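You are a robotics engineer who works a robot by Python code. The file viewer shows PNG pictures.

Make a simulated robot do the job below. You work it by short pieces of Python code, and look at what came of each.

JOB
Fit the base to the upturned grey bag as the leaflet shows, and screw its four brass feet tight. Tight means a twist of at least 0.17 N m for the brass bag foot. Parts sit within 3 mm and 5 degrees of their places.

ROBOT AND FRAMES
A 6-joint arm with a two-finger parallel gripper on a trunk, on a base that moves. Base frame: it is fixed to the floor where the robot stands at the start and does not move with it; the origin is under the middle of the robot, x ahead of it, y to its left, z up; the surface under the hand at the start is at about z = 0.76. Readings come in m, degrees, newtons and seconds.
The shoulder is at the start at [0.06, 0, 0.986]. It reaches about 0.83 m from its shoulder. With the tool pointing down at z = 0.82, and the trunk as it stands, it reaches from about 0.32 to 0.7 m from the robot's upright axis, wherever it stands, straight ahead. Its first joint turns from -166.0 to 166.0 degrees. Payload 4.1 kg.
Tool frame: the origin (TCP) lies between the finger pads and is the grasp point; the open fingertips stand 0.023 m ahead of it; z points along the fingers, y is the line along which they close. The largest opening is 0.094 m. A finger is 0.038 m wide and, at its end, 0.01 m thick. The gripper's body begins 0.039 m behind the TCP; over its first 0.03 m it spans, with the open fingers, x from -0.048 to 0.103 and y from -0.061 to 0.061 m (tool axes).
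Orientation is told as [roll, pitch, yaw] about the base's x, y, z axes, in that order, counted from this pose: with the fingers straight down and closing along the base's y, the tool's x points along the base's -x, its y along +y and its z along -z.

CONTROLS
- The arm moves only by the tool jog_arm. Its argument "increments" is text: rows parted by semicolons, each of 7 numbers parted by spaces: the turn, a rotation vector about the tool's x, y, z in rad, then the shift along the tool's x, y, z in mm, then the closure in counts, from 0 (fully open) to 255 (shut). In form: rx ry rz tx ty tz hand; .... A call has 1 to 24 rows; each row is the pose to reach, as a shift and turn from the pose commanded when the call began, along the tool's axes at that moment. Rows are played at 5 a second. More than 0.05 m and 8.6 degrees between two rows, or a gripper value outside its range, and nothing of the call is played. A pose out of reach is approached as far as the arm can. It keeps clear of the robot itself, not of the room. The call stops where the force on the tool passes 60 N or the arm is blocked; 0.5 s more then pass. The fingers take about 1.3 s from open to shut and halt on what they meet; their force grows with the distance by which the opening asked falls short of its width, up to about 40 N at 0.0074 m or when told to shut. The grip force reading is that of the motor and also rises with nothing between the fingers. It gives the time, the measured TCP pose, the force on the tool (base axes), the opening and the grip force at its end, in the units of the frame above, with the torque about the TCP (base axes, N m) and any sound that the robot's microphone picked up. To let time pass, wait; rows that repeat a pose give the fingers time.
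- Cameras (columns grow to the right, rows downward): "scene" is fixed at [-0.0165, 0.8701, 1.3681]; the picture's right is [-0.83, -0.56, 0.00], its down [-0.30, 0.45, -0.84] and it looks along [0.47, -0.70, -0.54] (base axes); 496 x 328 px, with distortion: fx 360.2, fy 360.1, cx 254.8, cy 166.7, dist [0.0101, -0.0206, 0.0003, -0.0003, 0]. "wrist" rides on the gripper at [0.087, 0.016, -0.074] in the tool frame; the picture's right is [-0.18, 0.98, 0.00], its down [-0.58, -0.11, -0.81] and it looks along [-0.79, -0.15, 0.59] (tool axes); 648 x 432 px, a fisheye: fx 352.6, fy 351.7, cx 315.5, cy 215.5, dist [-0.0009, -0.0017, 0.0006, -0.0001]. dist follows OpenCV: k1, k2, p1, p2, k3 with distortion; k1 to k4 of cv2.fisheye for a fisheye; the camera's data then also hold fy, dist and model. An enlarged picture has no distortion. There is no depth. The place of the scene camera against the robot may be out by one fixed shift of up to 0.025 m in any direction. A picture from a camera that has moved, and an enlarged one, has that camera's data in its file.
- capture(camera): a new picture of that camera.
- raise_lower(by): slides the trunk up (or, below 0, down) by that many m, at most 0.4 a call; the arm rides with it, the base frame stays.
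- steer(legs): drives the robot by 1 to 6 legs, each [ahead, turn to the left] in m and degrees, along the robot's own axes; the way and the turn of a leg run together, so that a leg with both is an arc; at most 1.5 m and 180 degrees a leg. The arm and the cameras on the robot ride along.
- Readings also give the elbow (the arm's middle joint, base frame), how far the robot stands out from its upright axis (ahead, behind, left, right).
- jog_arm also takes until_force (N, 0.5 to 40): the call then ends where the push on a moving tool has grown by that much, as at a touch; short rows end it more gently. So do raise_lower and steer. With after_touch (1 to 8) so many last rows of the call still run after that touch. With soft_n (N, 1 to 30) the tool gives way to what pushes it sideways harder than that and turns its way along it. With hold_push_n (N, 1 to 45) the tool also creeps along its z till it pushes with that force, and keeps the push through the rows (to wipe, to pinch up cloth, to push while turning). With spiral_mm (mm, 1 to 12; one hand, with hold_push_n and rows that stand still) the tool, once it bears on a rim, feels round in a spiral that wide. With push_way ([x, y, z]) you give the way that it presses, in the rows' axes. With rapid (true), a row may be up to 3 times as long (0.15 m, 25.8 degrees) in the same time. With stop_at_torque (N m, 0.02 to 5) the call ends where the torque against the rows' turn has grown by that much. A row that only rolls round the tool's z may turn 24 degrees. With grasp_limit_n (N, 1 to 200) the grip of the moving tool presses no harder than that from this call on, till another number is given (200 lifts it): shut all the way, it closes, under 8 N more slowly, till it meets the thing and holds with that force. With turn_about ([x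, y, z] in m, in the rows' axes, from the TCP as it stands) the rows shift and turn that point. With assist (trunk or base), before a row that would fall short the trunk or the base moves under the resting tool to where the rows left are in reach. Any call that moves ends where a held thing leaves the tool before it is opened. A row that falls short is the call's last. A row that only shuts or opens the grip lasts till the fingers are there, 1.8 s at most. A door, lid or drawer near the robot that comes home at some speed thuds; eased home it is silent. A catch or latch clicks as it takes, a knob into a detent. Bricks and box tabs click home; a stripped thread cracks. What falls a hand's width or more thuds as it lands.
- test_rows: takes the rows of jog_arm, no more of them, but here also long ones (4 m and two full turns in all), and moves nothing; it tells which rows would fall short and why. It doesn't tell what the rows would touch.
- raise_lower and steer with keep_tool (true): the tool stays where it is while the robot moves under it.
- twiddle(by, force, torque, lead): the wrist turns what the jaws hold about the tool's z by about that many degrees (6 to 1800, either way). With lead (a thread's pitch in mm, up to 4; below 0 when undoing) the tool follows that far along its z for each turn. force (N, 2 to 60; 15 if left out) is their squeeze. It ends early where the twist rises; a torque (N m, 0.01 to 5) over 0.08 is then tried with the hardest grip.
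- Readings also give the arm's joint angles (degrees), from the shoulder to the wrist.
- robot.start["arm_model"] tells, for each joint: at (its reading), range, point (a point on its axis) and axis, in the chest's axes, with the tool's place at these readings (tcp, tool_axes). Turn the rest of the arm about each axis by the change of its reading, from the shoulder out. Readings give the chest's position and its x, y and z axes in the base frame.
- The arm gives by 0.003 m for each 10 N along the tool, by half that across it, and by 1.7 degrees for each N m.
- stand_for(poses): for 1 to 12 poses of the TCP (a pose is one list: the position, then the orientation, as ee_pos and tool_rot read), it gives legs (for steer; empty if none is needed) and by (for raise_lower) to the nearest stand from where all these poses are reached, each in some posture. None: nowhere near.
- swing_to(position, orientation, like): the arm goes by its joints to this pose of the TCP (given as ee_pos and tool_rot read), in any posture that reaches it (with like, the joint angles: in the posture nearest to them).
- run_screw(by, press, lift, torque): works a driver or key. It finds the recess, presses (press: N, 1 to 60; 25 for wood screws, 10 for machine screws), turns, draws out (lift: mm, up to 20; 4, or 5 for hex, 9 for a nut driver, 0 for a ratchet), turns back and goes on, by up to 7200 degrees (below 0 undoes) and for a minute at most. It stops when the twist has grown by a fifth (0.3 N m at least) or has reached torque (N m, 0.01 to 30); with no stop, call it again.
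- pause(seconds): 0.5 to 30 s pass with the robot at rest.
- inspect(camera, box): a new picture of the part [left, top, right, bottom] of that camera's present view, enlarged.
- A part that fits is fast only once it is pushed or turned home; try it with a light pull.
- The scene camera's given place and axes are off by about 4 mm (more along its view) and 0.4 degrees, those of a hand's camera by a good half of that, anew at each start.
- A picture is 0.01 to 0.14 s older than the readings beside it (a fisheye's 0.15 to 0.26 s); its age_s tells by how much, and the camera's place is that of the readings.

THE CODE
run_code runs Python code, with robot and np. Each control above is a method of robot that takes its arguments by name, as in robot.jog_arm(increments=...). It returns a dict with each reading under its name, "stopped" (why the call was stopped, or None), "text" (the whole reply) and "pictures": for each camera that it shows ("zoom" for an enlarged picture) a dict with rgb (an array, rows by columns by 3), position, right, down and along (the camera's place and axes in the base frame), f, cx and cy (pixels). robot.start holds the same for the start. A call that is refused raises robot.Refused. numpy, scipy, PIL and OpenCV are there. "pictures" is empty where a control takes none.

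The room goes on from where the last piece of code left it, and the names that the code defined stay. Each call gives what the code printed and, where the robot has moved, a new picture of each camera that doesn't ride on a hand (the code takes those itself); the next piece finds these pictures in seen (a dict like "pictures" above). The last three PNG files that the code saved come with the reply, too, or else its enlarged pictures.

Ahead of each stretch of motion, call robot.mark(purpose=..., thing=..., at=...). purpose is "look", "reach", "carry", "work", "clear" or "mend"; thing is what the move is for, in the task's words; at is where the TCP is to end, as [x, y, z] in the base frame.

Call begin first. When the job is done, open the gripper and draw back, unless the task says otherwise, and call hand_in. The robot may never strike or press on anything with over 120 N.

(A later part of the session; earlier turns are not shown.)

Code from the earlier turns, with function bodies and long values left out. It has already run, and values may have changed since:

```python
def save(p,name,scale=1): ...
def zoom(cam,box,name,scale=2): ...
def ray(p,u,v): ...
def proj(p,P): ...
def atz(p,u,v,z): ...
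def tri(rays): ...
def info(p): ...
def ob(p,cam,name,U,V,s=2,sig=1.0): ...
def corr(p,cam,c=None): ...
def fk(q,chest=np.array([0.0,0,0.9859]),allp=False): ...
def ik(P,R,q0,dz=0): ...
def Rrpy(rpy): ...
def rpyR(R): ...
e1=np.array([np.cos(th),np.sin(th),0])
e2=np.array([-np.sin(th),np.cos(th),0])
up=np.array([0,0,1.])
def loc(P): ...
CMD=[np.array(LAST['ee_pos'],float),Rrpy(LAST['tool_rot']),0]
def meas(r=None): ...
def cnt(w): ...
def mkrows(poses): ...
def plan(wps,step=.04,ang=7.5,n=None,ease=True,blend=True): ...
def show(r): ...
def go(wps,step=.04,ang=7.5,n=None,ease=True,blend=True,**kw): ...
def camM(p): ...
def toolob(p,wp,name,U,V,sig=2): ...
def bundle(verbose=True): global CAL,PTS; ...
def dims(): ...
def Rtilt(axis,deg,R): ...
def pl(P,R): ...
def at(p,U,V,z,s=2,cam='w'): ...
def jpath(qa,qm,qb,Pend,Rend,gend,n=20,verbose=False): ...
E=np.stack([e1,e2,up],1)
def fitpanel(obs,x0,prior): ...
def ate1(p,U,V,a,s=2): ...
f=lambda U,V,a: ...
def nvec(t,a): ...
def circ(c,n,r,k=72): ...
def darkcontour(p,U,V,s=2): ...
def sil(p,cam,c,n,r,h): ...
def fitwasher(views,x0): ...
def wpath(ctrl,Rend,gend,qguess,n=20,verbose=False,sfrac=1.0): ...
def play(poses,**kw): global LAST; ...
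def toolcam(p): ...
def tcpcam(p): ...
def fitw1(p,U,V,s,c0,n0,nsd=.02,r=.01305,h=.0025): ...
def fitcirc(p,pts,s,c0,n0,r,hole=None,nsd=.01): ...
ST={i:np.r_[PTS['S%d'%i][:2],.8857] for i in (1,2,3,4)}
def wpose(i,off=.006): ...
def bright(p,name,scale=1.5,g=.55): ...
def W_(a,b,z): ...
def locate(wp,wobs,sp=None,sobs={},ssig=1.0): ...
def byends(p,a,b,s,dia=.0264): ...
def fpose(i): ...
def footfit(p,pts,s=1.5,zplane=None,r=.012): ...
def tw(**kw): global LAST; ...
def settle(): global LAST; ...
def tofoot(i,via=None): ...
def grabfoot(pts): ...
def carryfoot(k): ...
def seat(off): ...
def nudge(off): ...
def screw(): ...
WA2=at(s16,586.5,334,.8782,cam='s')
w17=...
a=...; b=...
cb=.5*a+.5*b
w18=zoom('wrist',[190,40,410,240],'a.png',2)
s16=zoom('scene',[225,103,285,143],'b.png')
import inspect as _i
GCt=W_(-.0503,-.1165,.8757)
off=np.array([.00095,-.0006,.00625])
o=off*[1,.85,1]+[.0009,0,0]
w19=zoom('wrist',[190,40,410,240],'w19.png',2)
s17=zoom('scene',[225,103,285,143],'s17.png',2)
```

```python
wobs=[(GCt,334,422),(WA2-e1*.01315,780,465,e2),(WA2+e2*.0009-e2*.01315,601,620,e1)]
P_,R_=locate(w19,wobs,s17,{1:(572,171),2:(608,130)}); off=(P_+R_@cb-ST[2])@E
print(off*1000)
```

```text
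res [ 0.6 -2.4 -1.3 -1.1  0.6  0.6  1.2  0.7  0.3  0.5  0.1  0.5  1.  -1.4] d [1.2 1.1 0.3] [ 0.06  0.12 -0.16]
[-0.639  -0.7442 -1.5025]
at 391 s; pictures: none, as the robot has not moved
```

```python
r=screw()
if r['stopped'] is None: r=tw(by=720,force=15,torque=.26,lead=1.0)
print(r['text'])
s18=zoom('scene',[225,103,285,143],'s18.png',2)
w20=zoom('wrist',[190,40,410,240],'w20.png',2)
```

```text
t 393.4 stop None pos [0.5161, 0.0933, 0.9105] rot [0.0, -0.1, -147.0] F [-0.4, 2.6, 2.2] T [0.04, 0.0, 0.06] w 0.022 gf 38.5 q [-11.5, 25.5, 0.0, 98.7, -0.1, 55.8, 158.5]
  | joints allow a turn about the tool's z of: [10.0, -330.0]
  meas-cmd mm [0. 0. 0.] deg [0. 0. 0.]
t 451.0 stop None pos [0.5163, 0.0929, 0.9066] rot [-0.5, -0.7, -137.7] F [0.1, -0.3, 0.2] T [-0.01, 0.03, 0.02] w 0.0353 gf 0.1 q [-11.4, 26.4, 0.0, 98.5, 0.1, 56.0, 149.1]
  | mean force: [-0.2, 0.77, -0.06] | fingers rolled: 1250.0 | strokes: 8
t 490.7 stop the twist at the wrist rose to the torque asked for pos [0.5167, 0.0938, 0.9033] rot [-0.2, 0.3, 28.5] F [0.0, 0.6, 0.4] T [0.0, -0.01, 0.02] w 0.0359 gf 0.1 q [-11.6, 26.2, 0.0, 99.0, -0.2, 55.1, -16.8]
  | mean force: [-0.05, 0.08, 0.13] | fingers rolled: 313.0 | strokes: 7
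clock: 490.7
ee_pos: [0.5167, 0.0938, 0.9033]
tool_rot: [-0.2, 0.3, 28.5]
ft_force: [0.0, 0.6, 0.4]
mean force: [-0.05, 0.08, 0.13]
wrist_torque: [0.0, -0.01, 0.02]
gripper_width: 0.0359
grasp_force: 0.1
joint angles: [-11.6, 26.2, 0.0, 99.0, -0.2, 55.1, -16.8]
elbow: [0.226, 0.0335, 1.2452]
trunk travel left (down, up): [-0.412, 0.178]
robot x, y, heading: [-0.0018, 0.0, 0.0]
stands out: [0.567, 0.255, 0.299, 0.268]
chest position: [0.0004, -0.001, 0.9827]
chest axes: [[1.0, 0.0001, 0.0], [-0.0001, 1.0, -0.0001], [0.0, 0.0001, 1.0]]
fingers rolled: 313.0
strokes: 7
stopped: the twist at the wrist rose to the torque asked for
at 491 s; pictures: scene, s18.png, w20.png
```

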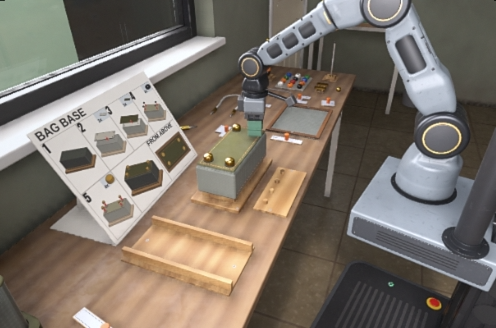

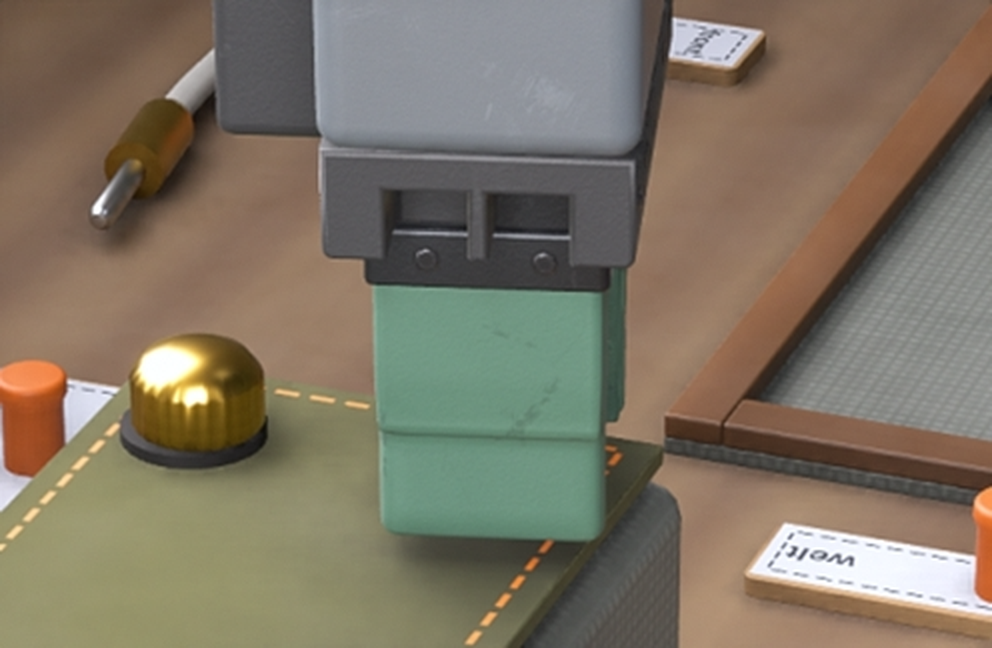

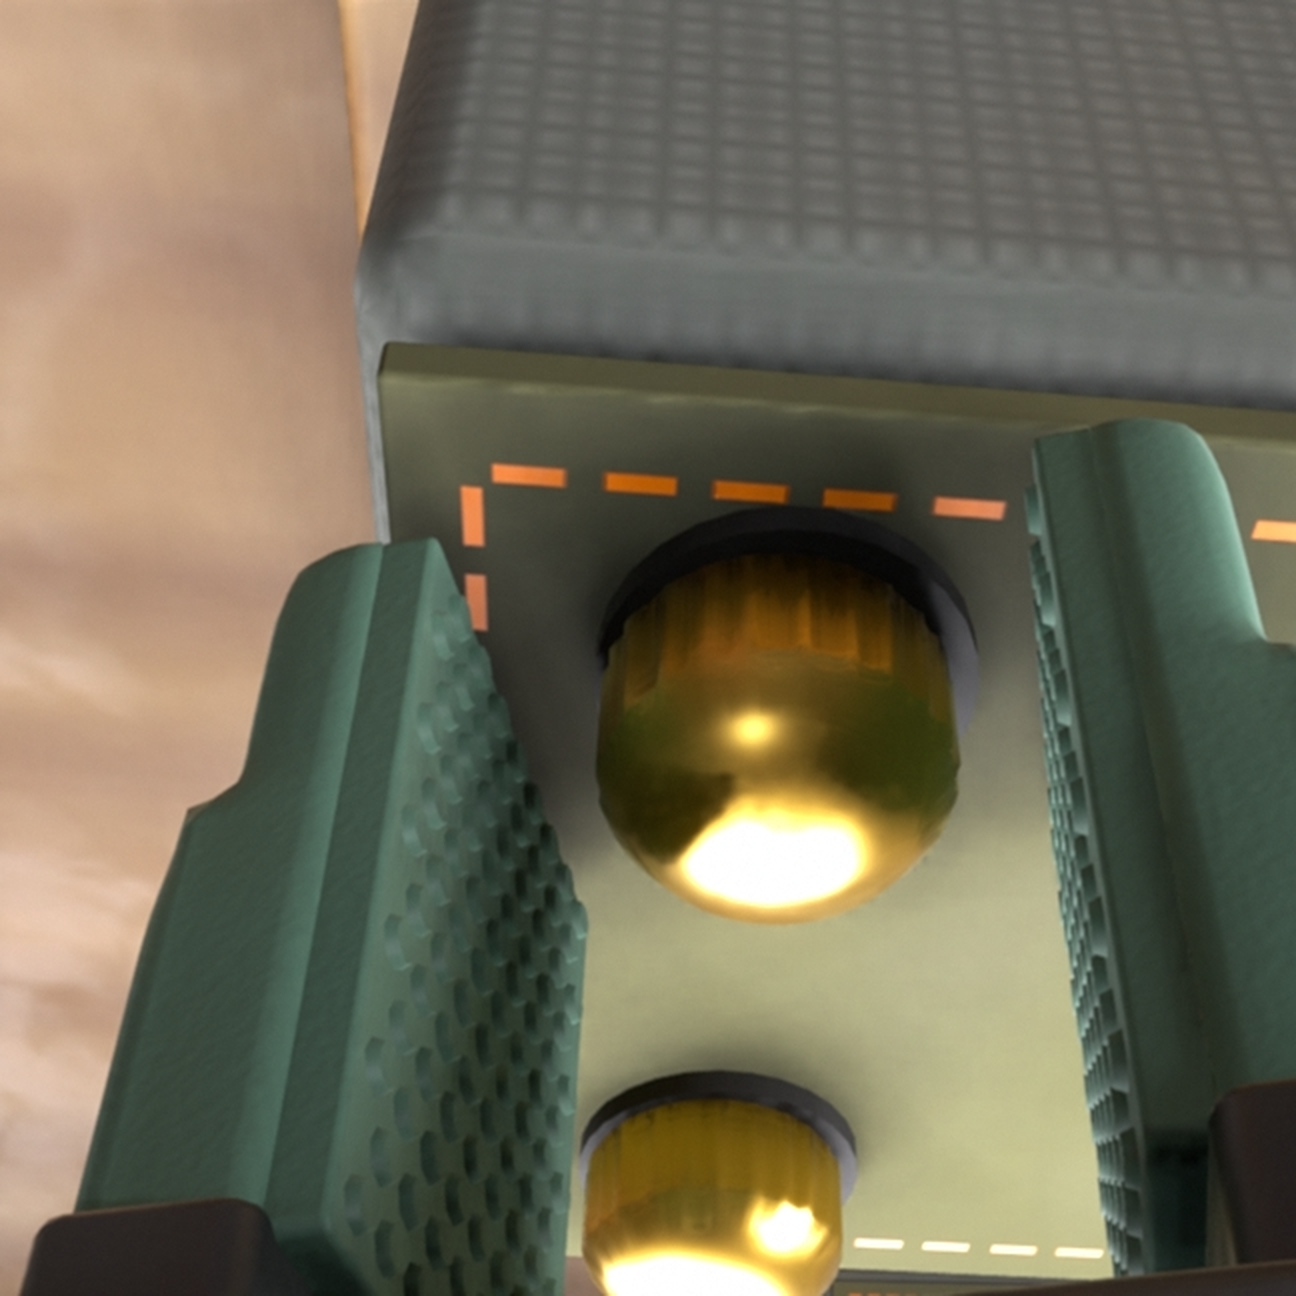

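```python
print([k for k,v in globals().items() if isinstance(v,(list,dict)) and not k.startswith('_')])
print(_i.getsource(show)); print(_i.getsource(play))
w21=zoom('wrist',[280,110,365,200],'w21.png',1)
bright(w21,'w21b.png',2,.5)
```

```text
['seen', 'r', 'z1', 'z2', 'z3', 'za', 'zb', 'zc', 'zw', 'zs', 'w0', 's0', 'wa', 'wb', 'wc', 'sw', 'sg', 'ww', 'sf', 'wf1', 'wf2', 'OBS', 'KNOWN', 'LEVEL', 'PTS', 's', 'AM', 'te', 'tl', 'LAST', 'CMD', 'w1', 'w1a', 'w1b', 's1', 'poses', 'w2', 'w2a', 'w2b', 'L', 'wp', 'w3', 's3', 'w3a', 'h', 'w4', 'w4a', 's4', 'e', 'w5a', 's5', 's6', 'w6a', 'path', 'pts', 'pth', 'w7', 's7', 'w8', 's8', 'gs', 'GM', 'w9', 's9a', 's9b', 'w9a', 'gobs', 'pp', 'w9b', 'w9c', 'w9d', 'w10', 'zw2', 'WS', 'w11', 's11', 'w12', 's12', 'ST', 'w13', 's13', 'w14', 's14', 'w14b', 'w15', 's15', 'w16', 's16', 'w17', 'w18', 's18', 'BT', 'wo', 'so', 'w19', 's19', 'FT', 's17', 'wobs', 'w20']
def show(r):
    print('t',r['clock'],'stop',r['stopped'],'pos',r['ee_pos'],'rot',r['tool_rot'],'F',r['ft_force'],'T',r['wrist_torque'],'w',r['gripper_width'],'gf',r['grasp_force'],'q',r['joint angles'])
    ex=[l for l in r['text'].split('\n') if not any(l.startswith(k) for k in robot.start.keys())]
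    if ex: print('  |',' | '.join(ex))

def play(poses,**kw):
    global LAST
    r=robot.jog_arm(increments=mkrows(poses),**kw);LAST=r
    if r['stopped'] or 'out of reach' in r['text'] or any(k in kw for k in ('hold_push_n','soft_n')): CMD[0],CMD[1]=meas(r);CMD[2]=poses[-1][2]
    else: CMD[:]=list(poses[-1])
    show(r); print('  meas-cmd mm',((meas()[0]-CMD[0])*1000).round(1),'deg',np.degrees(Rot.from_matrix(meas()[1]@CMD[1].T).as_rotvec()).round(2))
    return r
at 491 s; pictures: w21.png, w21b.png
```

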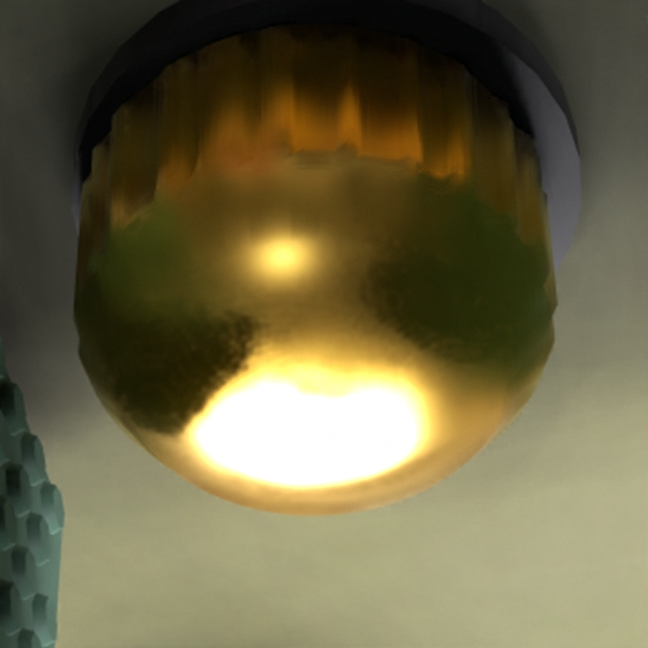

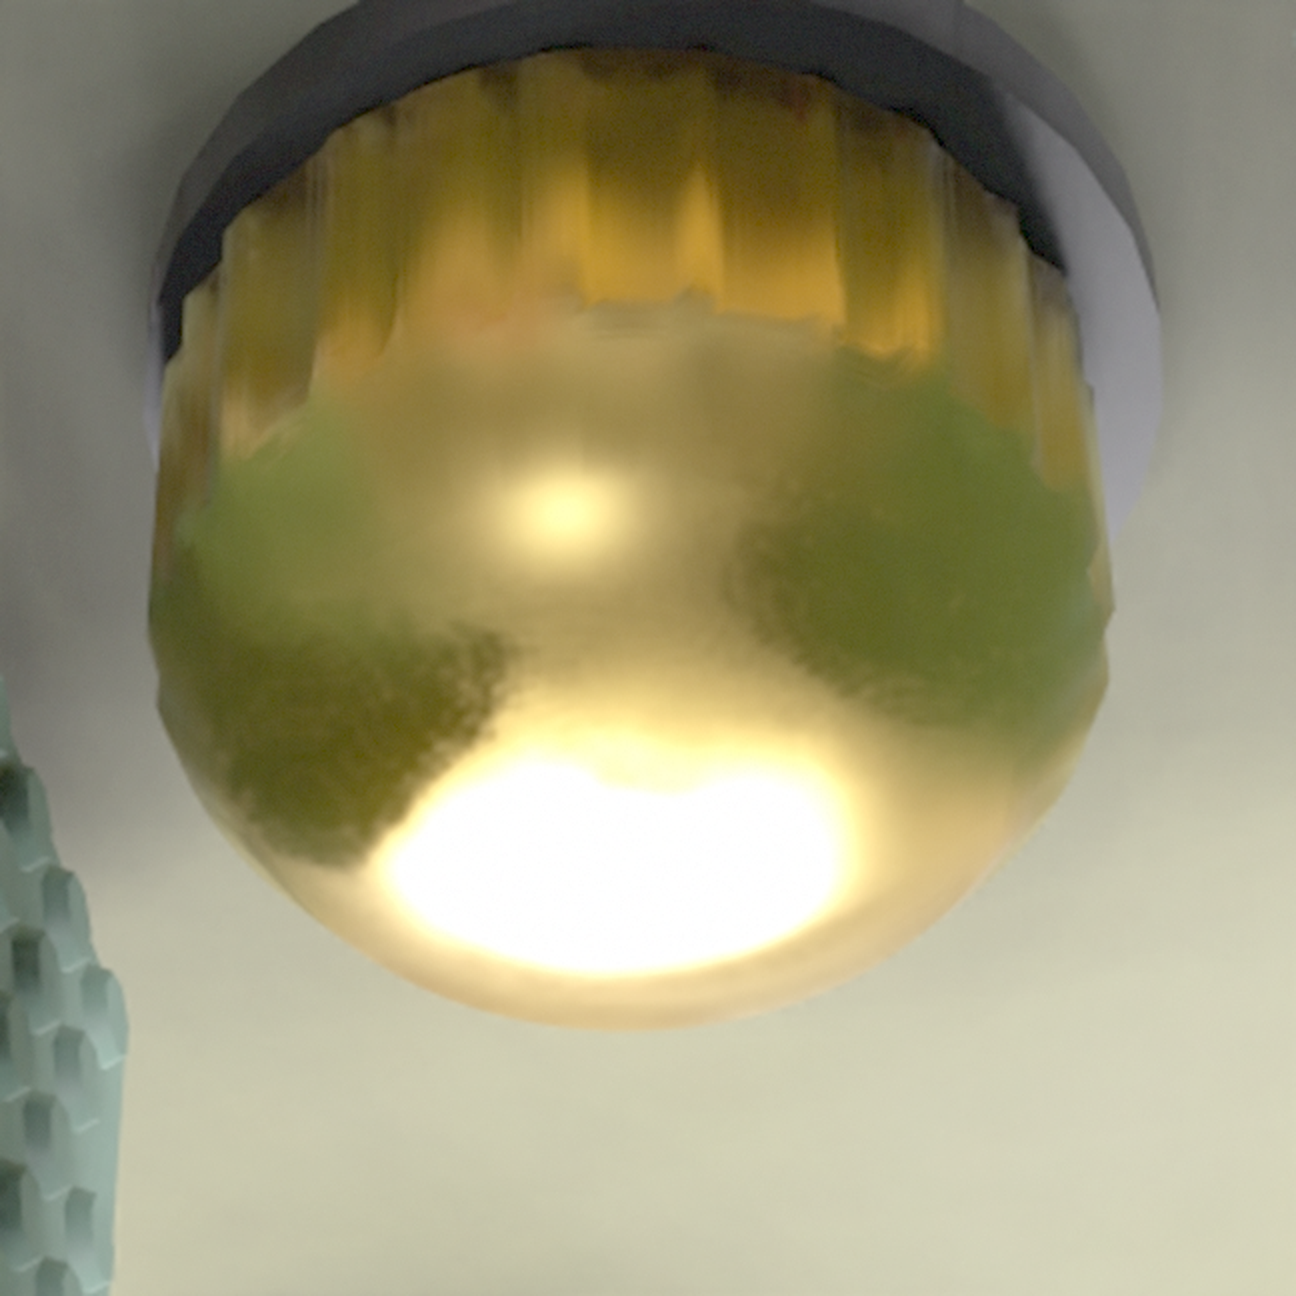

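```python
print(list(robot.start.keys()))
WA1=W_(*loc(ST[1])[:2],.8782)
wobs=[(GCt,378,378),(WA2-e1*.01315,800,526,e2),(WA2+e2*.0009-e2*.01315,598,660,e1),(WA2+e2*.0009+e2*.01315,979,665,e1)]
P_,R_=locate(w20,wobs); print(loc(P_), 'tip z',(P_+R_@[0,0,.023])[2])
# finger's outer bottom edge in the scene zoom
P,R=meas()
for sy in (1,-1):
  for sx in (-1,1):
    for dz in (0,-.002):
        Q=P+R@np.array([sx*.019,sy*(.018+.01),.023])+up*dz+E@[.0012,.0006,0]
        print(sy,sx,dz,(proj(corr(s18,'s'),Q)[0]*2+.5).round(0))
bright(s18,'s18b.png',2,.6)
```

```text
['stopped', 'text', 'clock', 'ee_pos', 'tool_rot', 'ft_force', 'wrist_torque', 'gripper_width', 'grasp_force', 'joint angles', 'elbow', 'trunk travel left (down, up)', 'robot x, y, heading', 'stands out', 'chest position', 'chest axes', 'pictures', 'arm_model']
res [ 1.3 -3.3 -3.7 -0.6 -0.6  0.4  0.3  0.   0.9  0.1 -1.6] d [1.4 0.6 0.1] [ 0.1   0.01 -0.18]
[-0.0298 -0.0902  0.9044] tip z 0.8814467831285866
1 -1 0 [382. 545.]
1 -1 -0.002 [382. 555.]
1 1 0 [600. 554.]
1 1 -0.002 [599. 564.]
-1 -1 0 [416. 400.]
-1 -1 -0.002 [416. 410.]
-1 1 0 [624. 408.]
-1 1 -0.002 [624. 418.]
at 491 s; pictures: s18b.png
```

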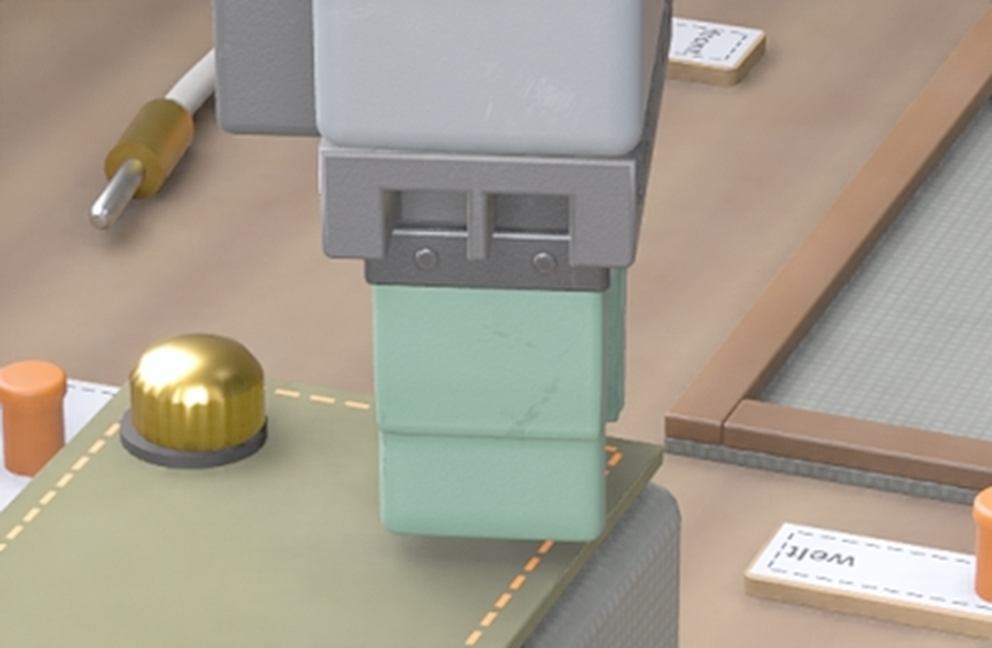

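```python
P0=CMD[0].copy()
END=np.array([0.43,0.085,1.03])
robot.mark(purpose='clear',thing='brass foot',at=list(map(float,END)))
poses=plan([(P0+up*.04,CMD[1],cnt(.06)),(END,CMD[1],0)],.03,7.5,None,True,True)
for p in poses: print((p[0]-P0).round(4),round(p[2]))
assert all(np.linalg.norm((p[0]-P0)[:2])<.003 for p in poses if p[0][2]-P0[2]<.022)
r=play(poses)
s20=zoom('scene',[185,112,287,180],'s20.png',2)
s21=zoom('scene',[225,112,275,145],'s21.png',2)
s22=zoom('scene',[20,70,200,250],'s22.png',2)
```

```text
[0.     0.     0.0143] 134
[-0.0052 -0.0005  0.0407] 90
[-0.0222 -0.0023  0.0622] 68
[-0.0423 -0.0043  0.0823] 47
[-0.0625 -0.0063  0.1025] 26
[-0.0796 -0.0081  0.1196] 7
[-0.0867 -0.0088  0.1267] 0
t 492.5 stop None pos [0.4285, 0.083, 1.0323] rot [-0.3, 0.4, 28.4] F [-0.6, 0.2, 0.8] T [-0.03, 0.02, -0.02] w 0.092 gf 0.0 q [-12.9, 2.6, 0.0, 107.5, -0.4, 70.3, -15.4]
  | joints allow a turn about the tool's z of: [180.0, -150.0]
  meas-cmd mm [-1.5 -2.   2.3] deg [-0.14  0.04 -0.1 ]
at 493 s; pictures: scene, s20.png, s21.png, s22.png
```

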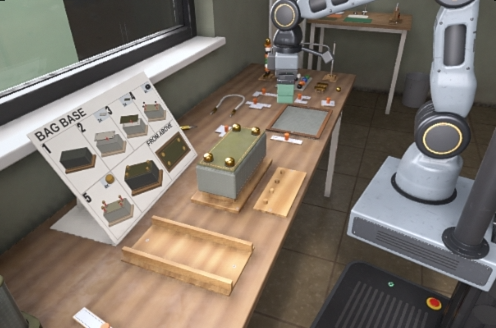

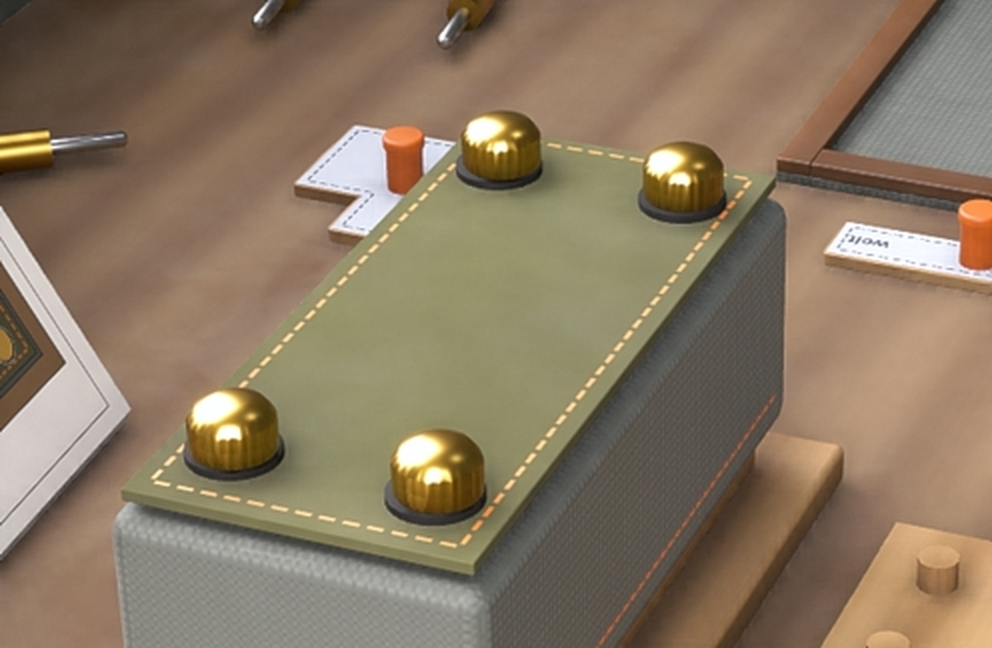

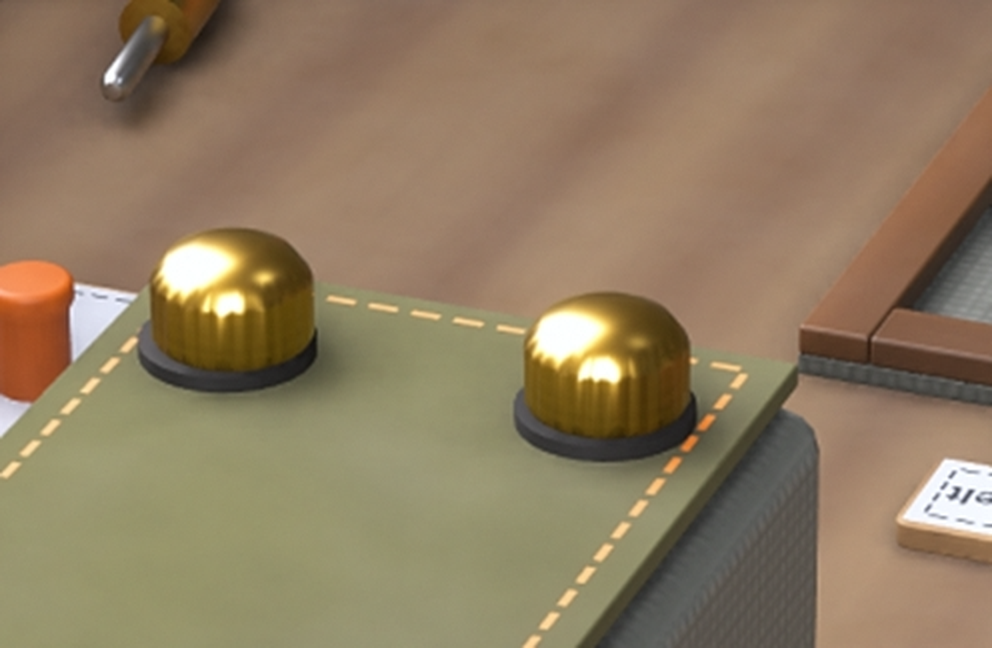

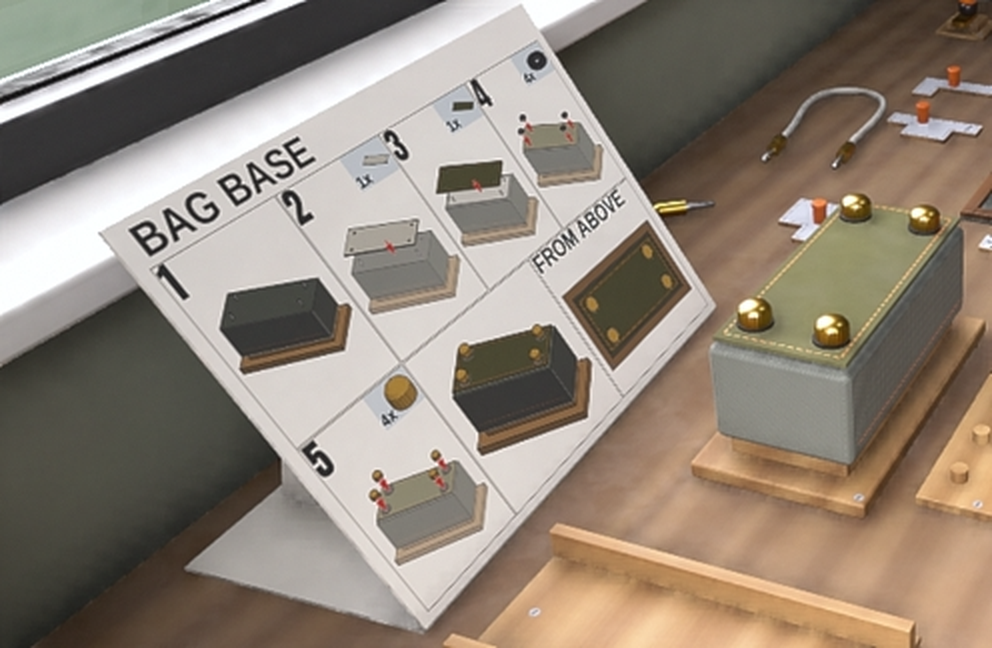

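```python
from PIL import Image
a=robot.start['pictures']['scene']['rgb']; b=robot.capture(camera='scene')['pictures']['scene']['rgb']
Image.fromarray(np.vstack([a,b]).astype('uint8')).resize((992,1312),Image.LANCZOS).save('cmp.png')
Image.fromarray(robot.capture(camera='wrist')['pictures']['wrist']['rgb'].astype('uint8')).resize((1296,864),Image.LANCZOS).save('wend.png')
```

```text
at 493 s; pictures: cmp.png, wend.png
```

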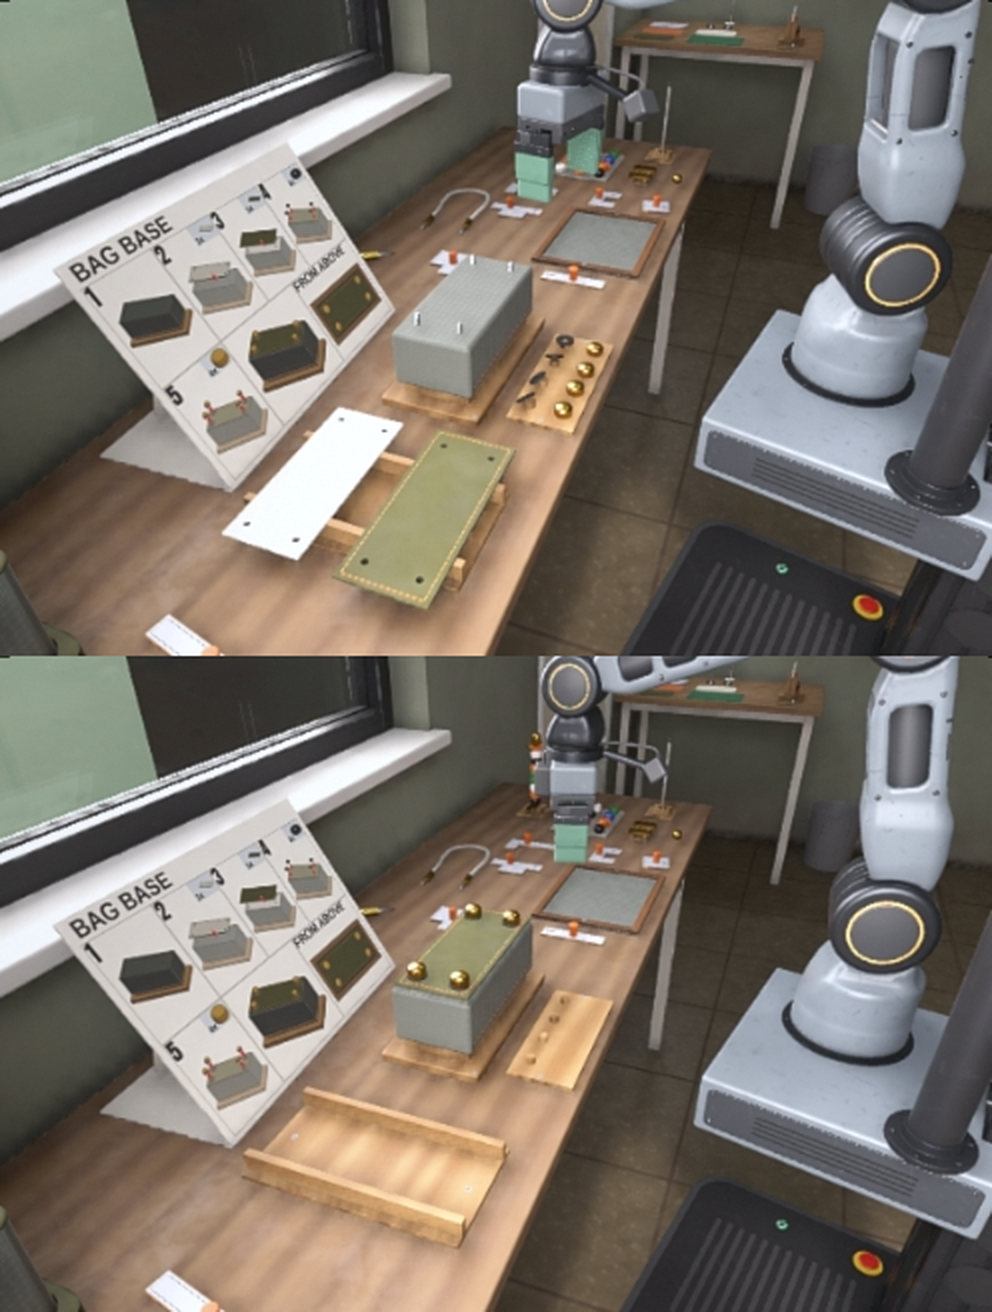

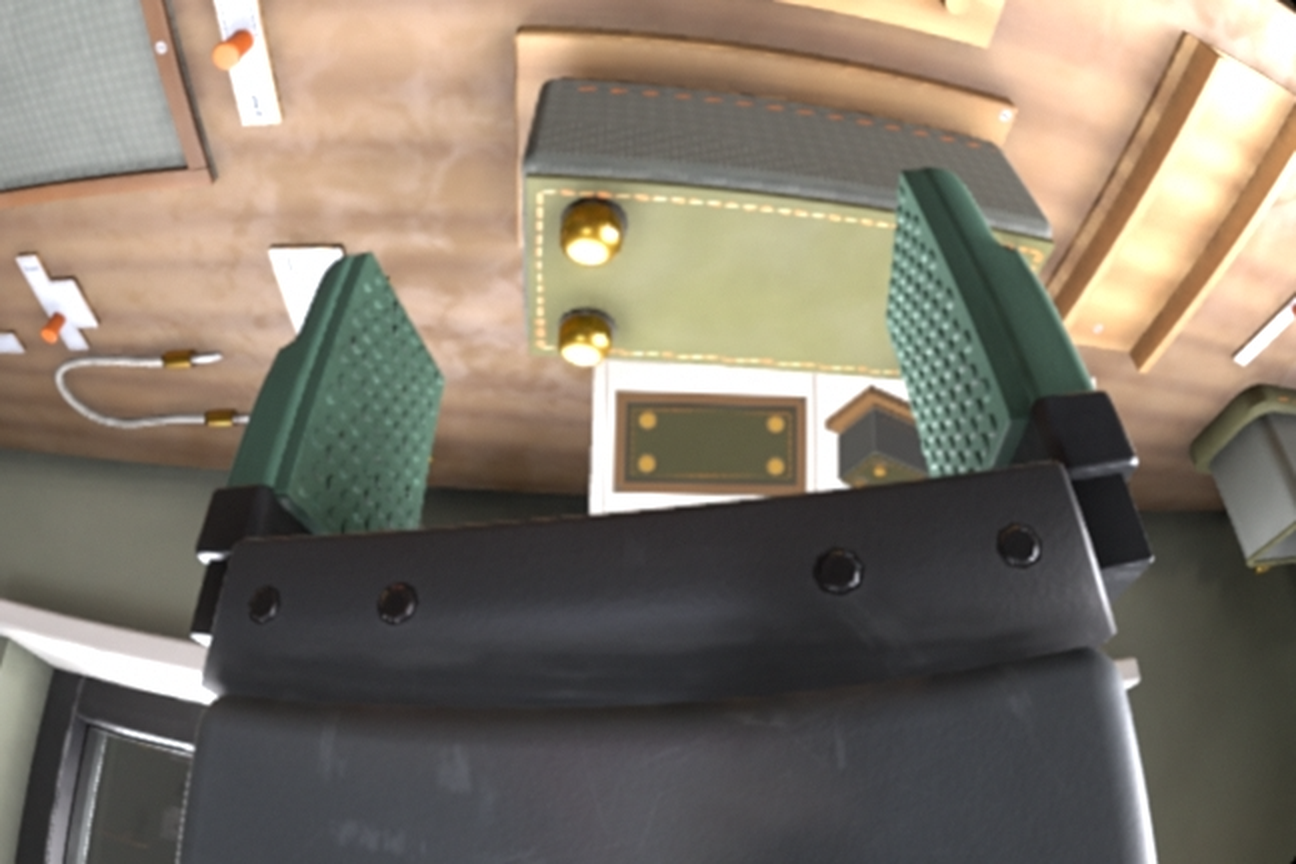

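Request:
hand_in()

```text
Handed in.
```

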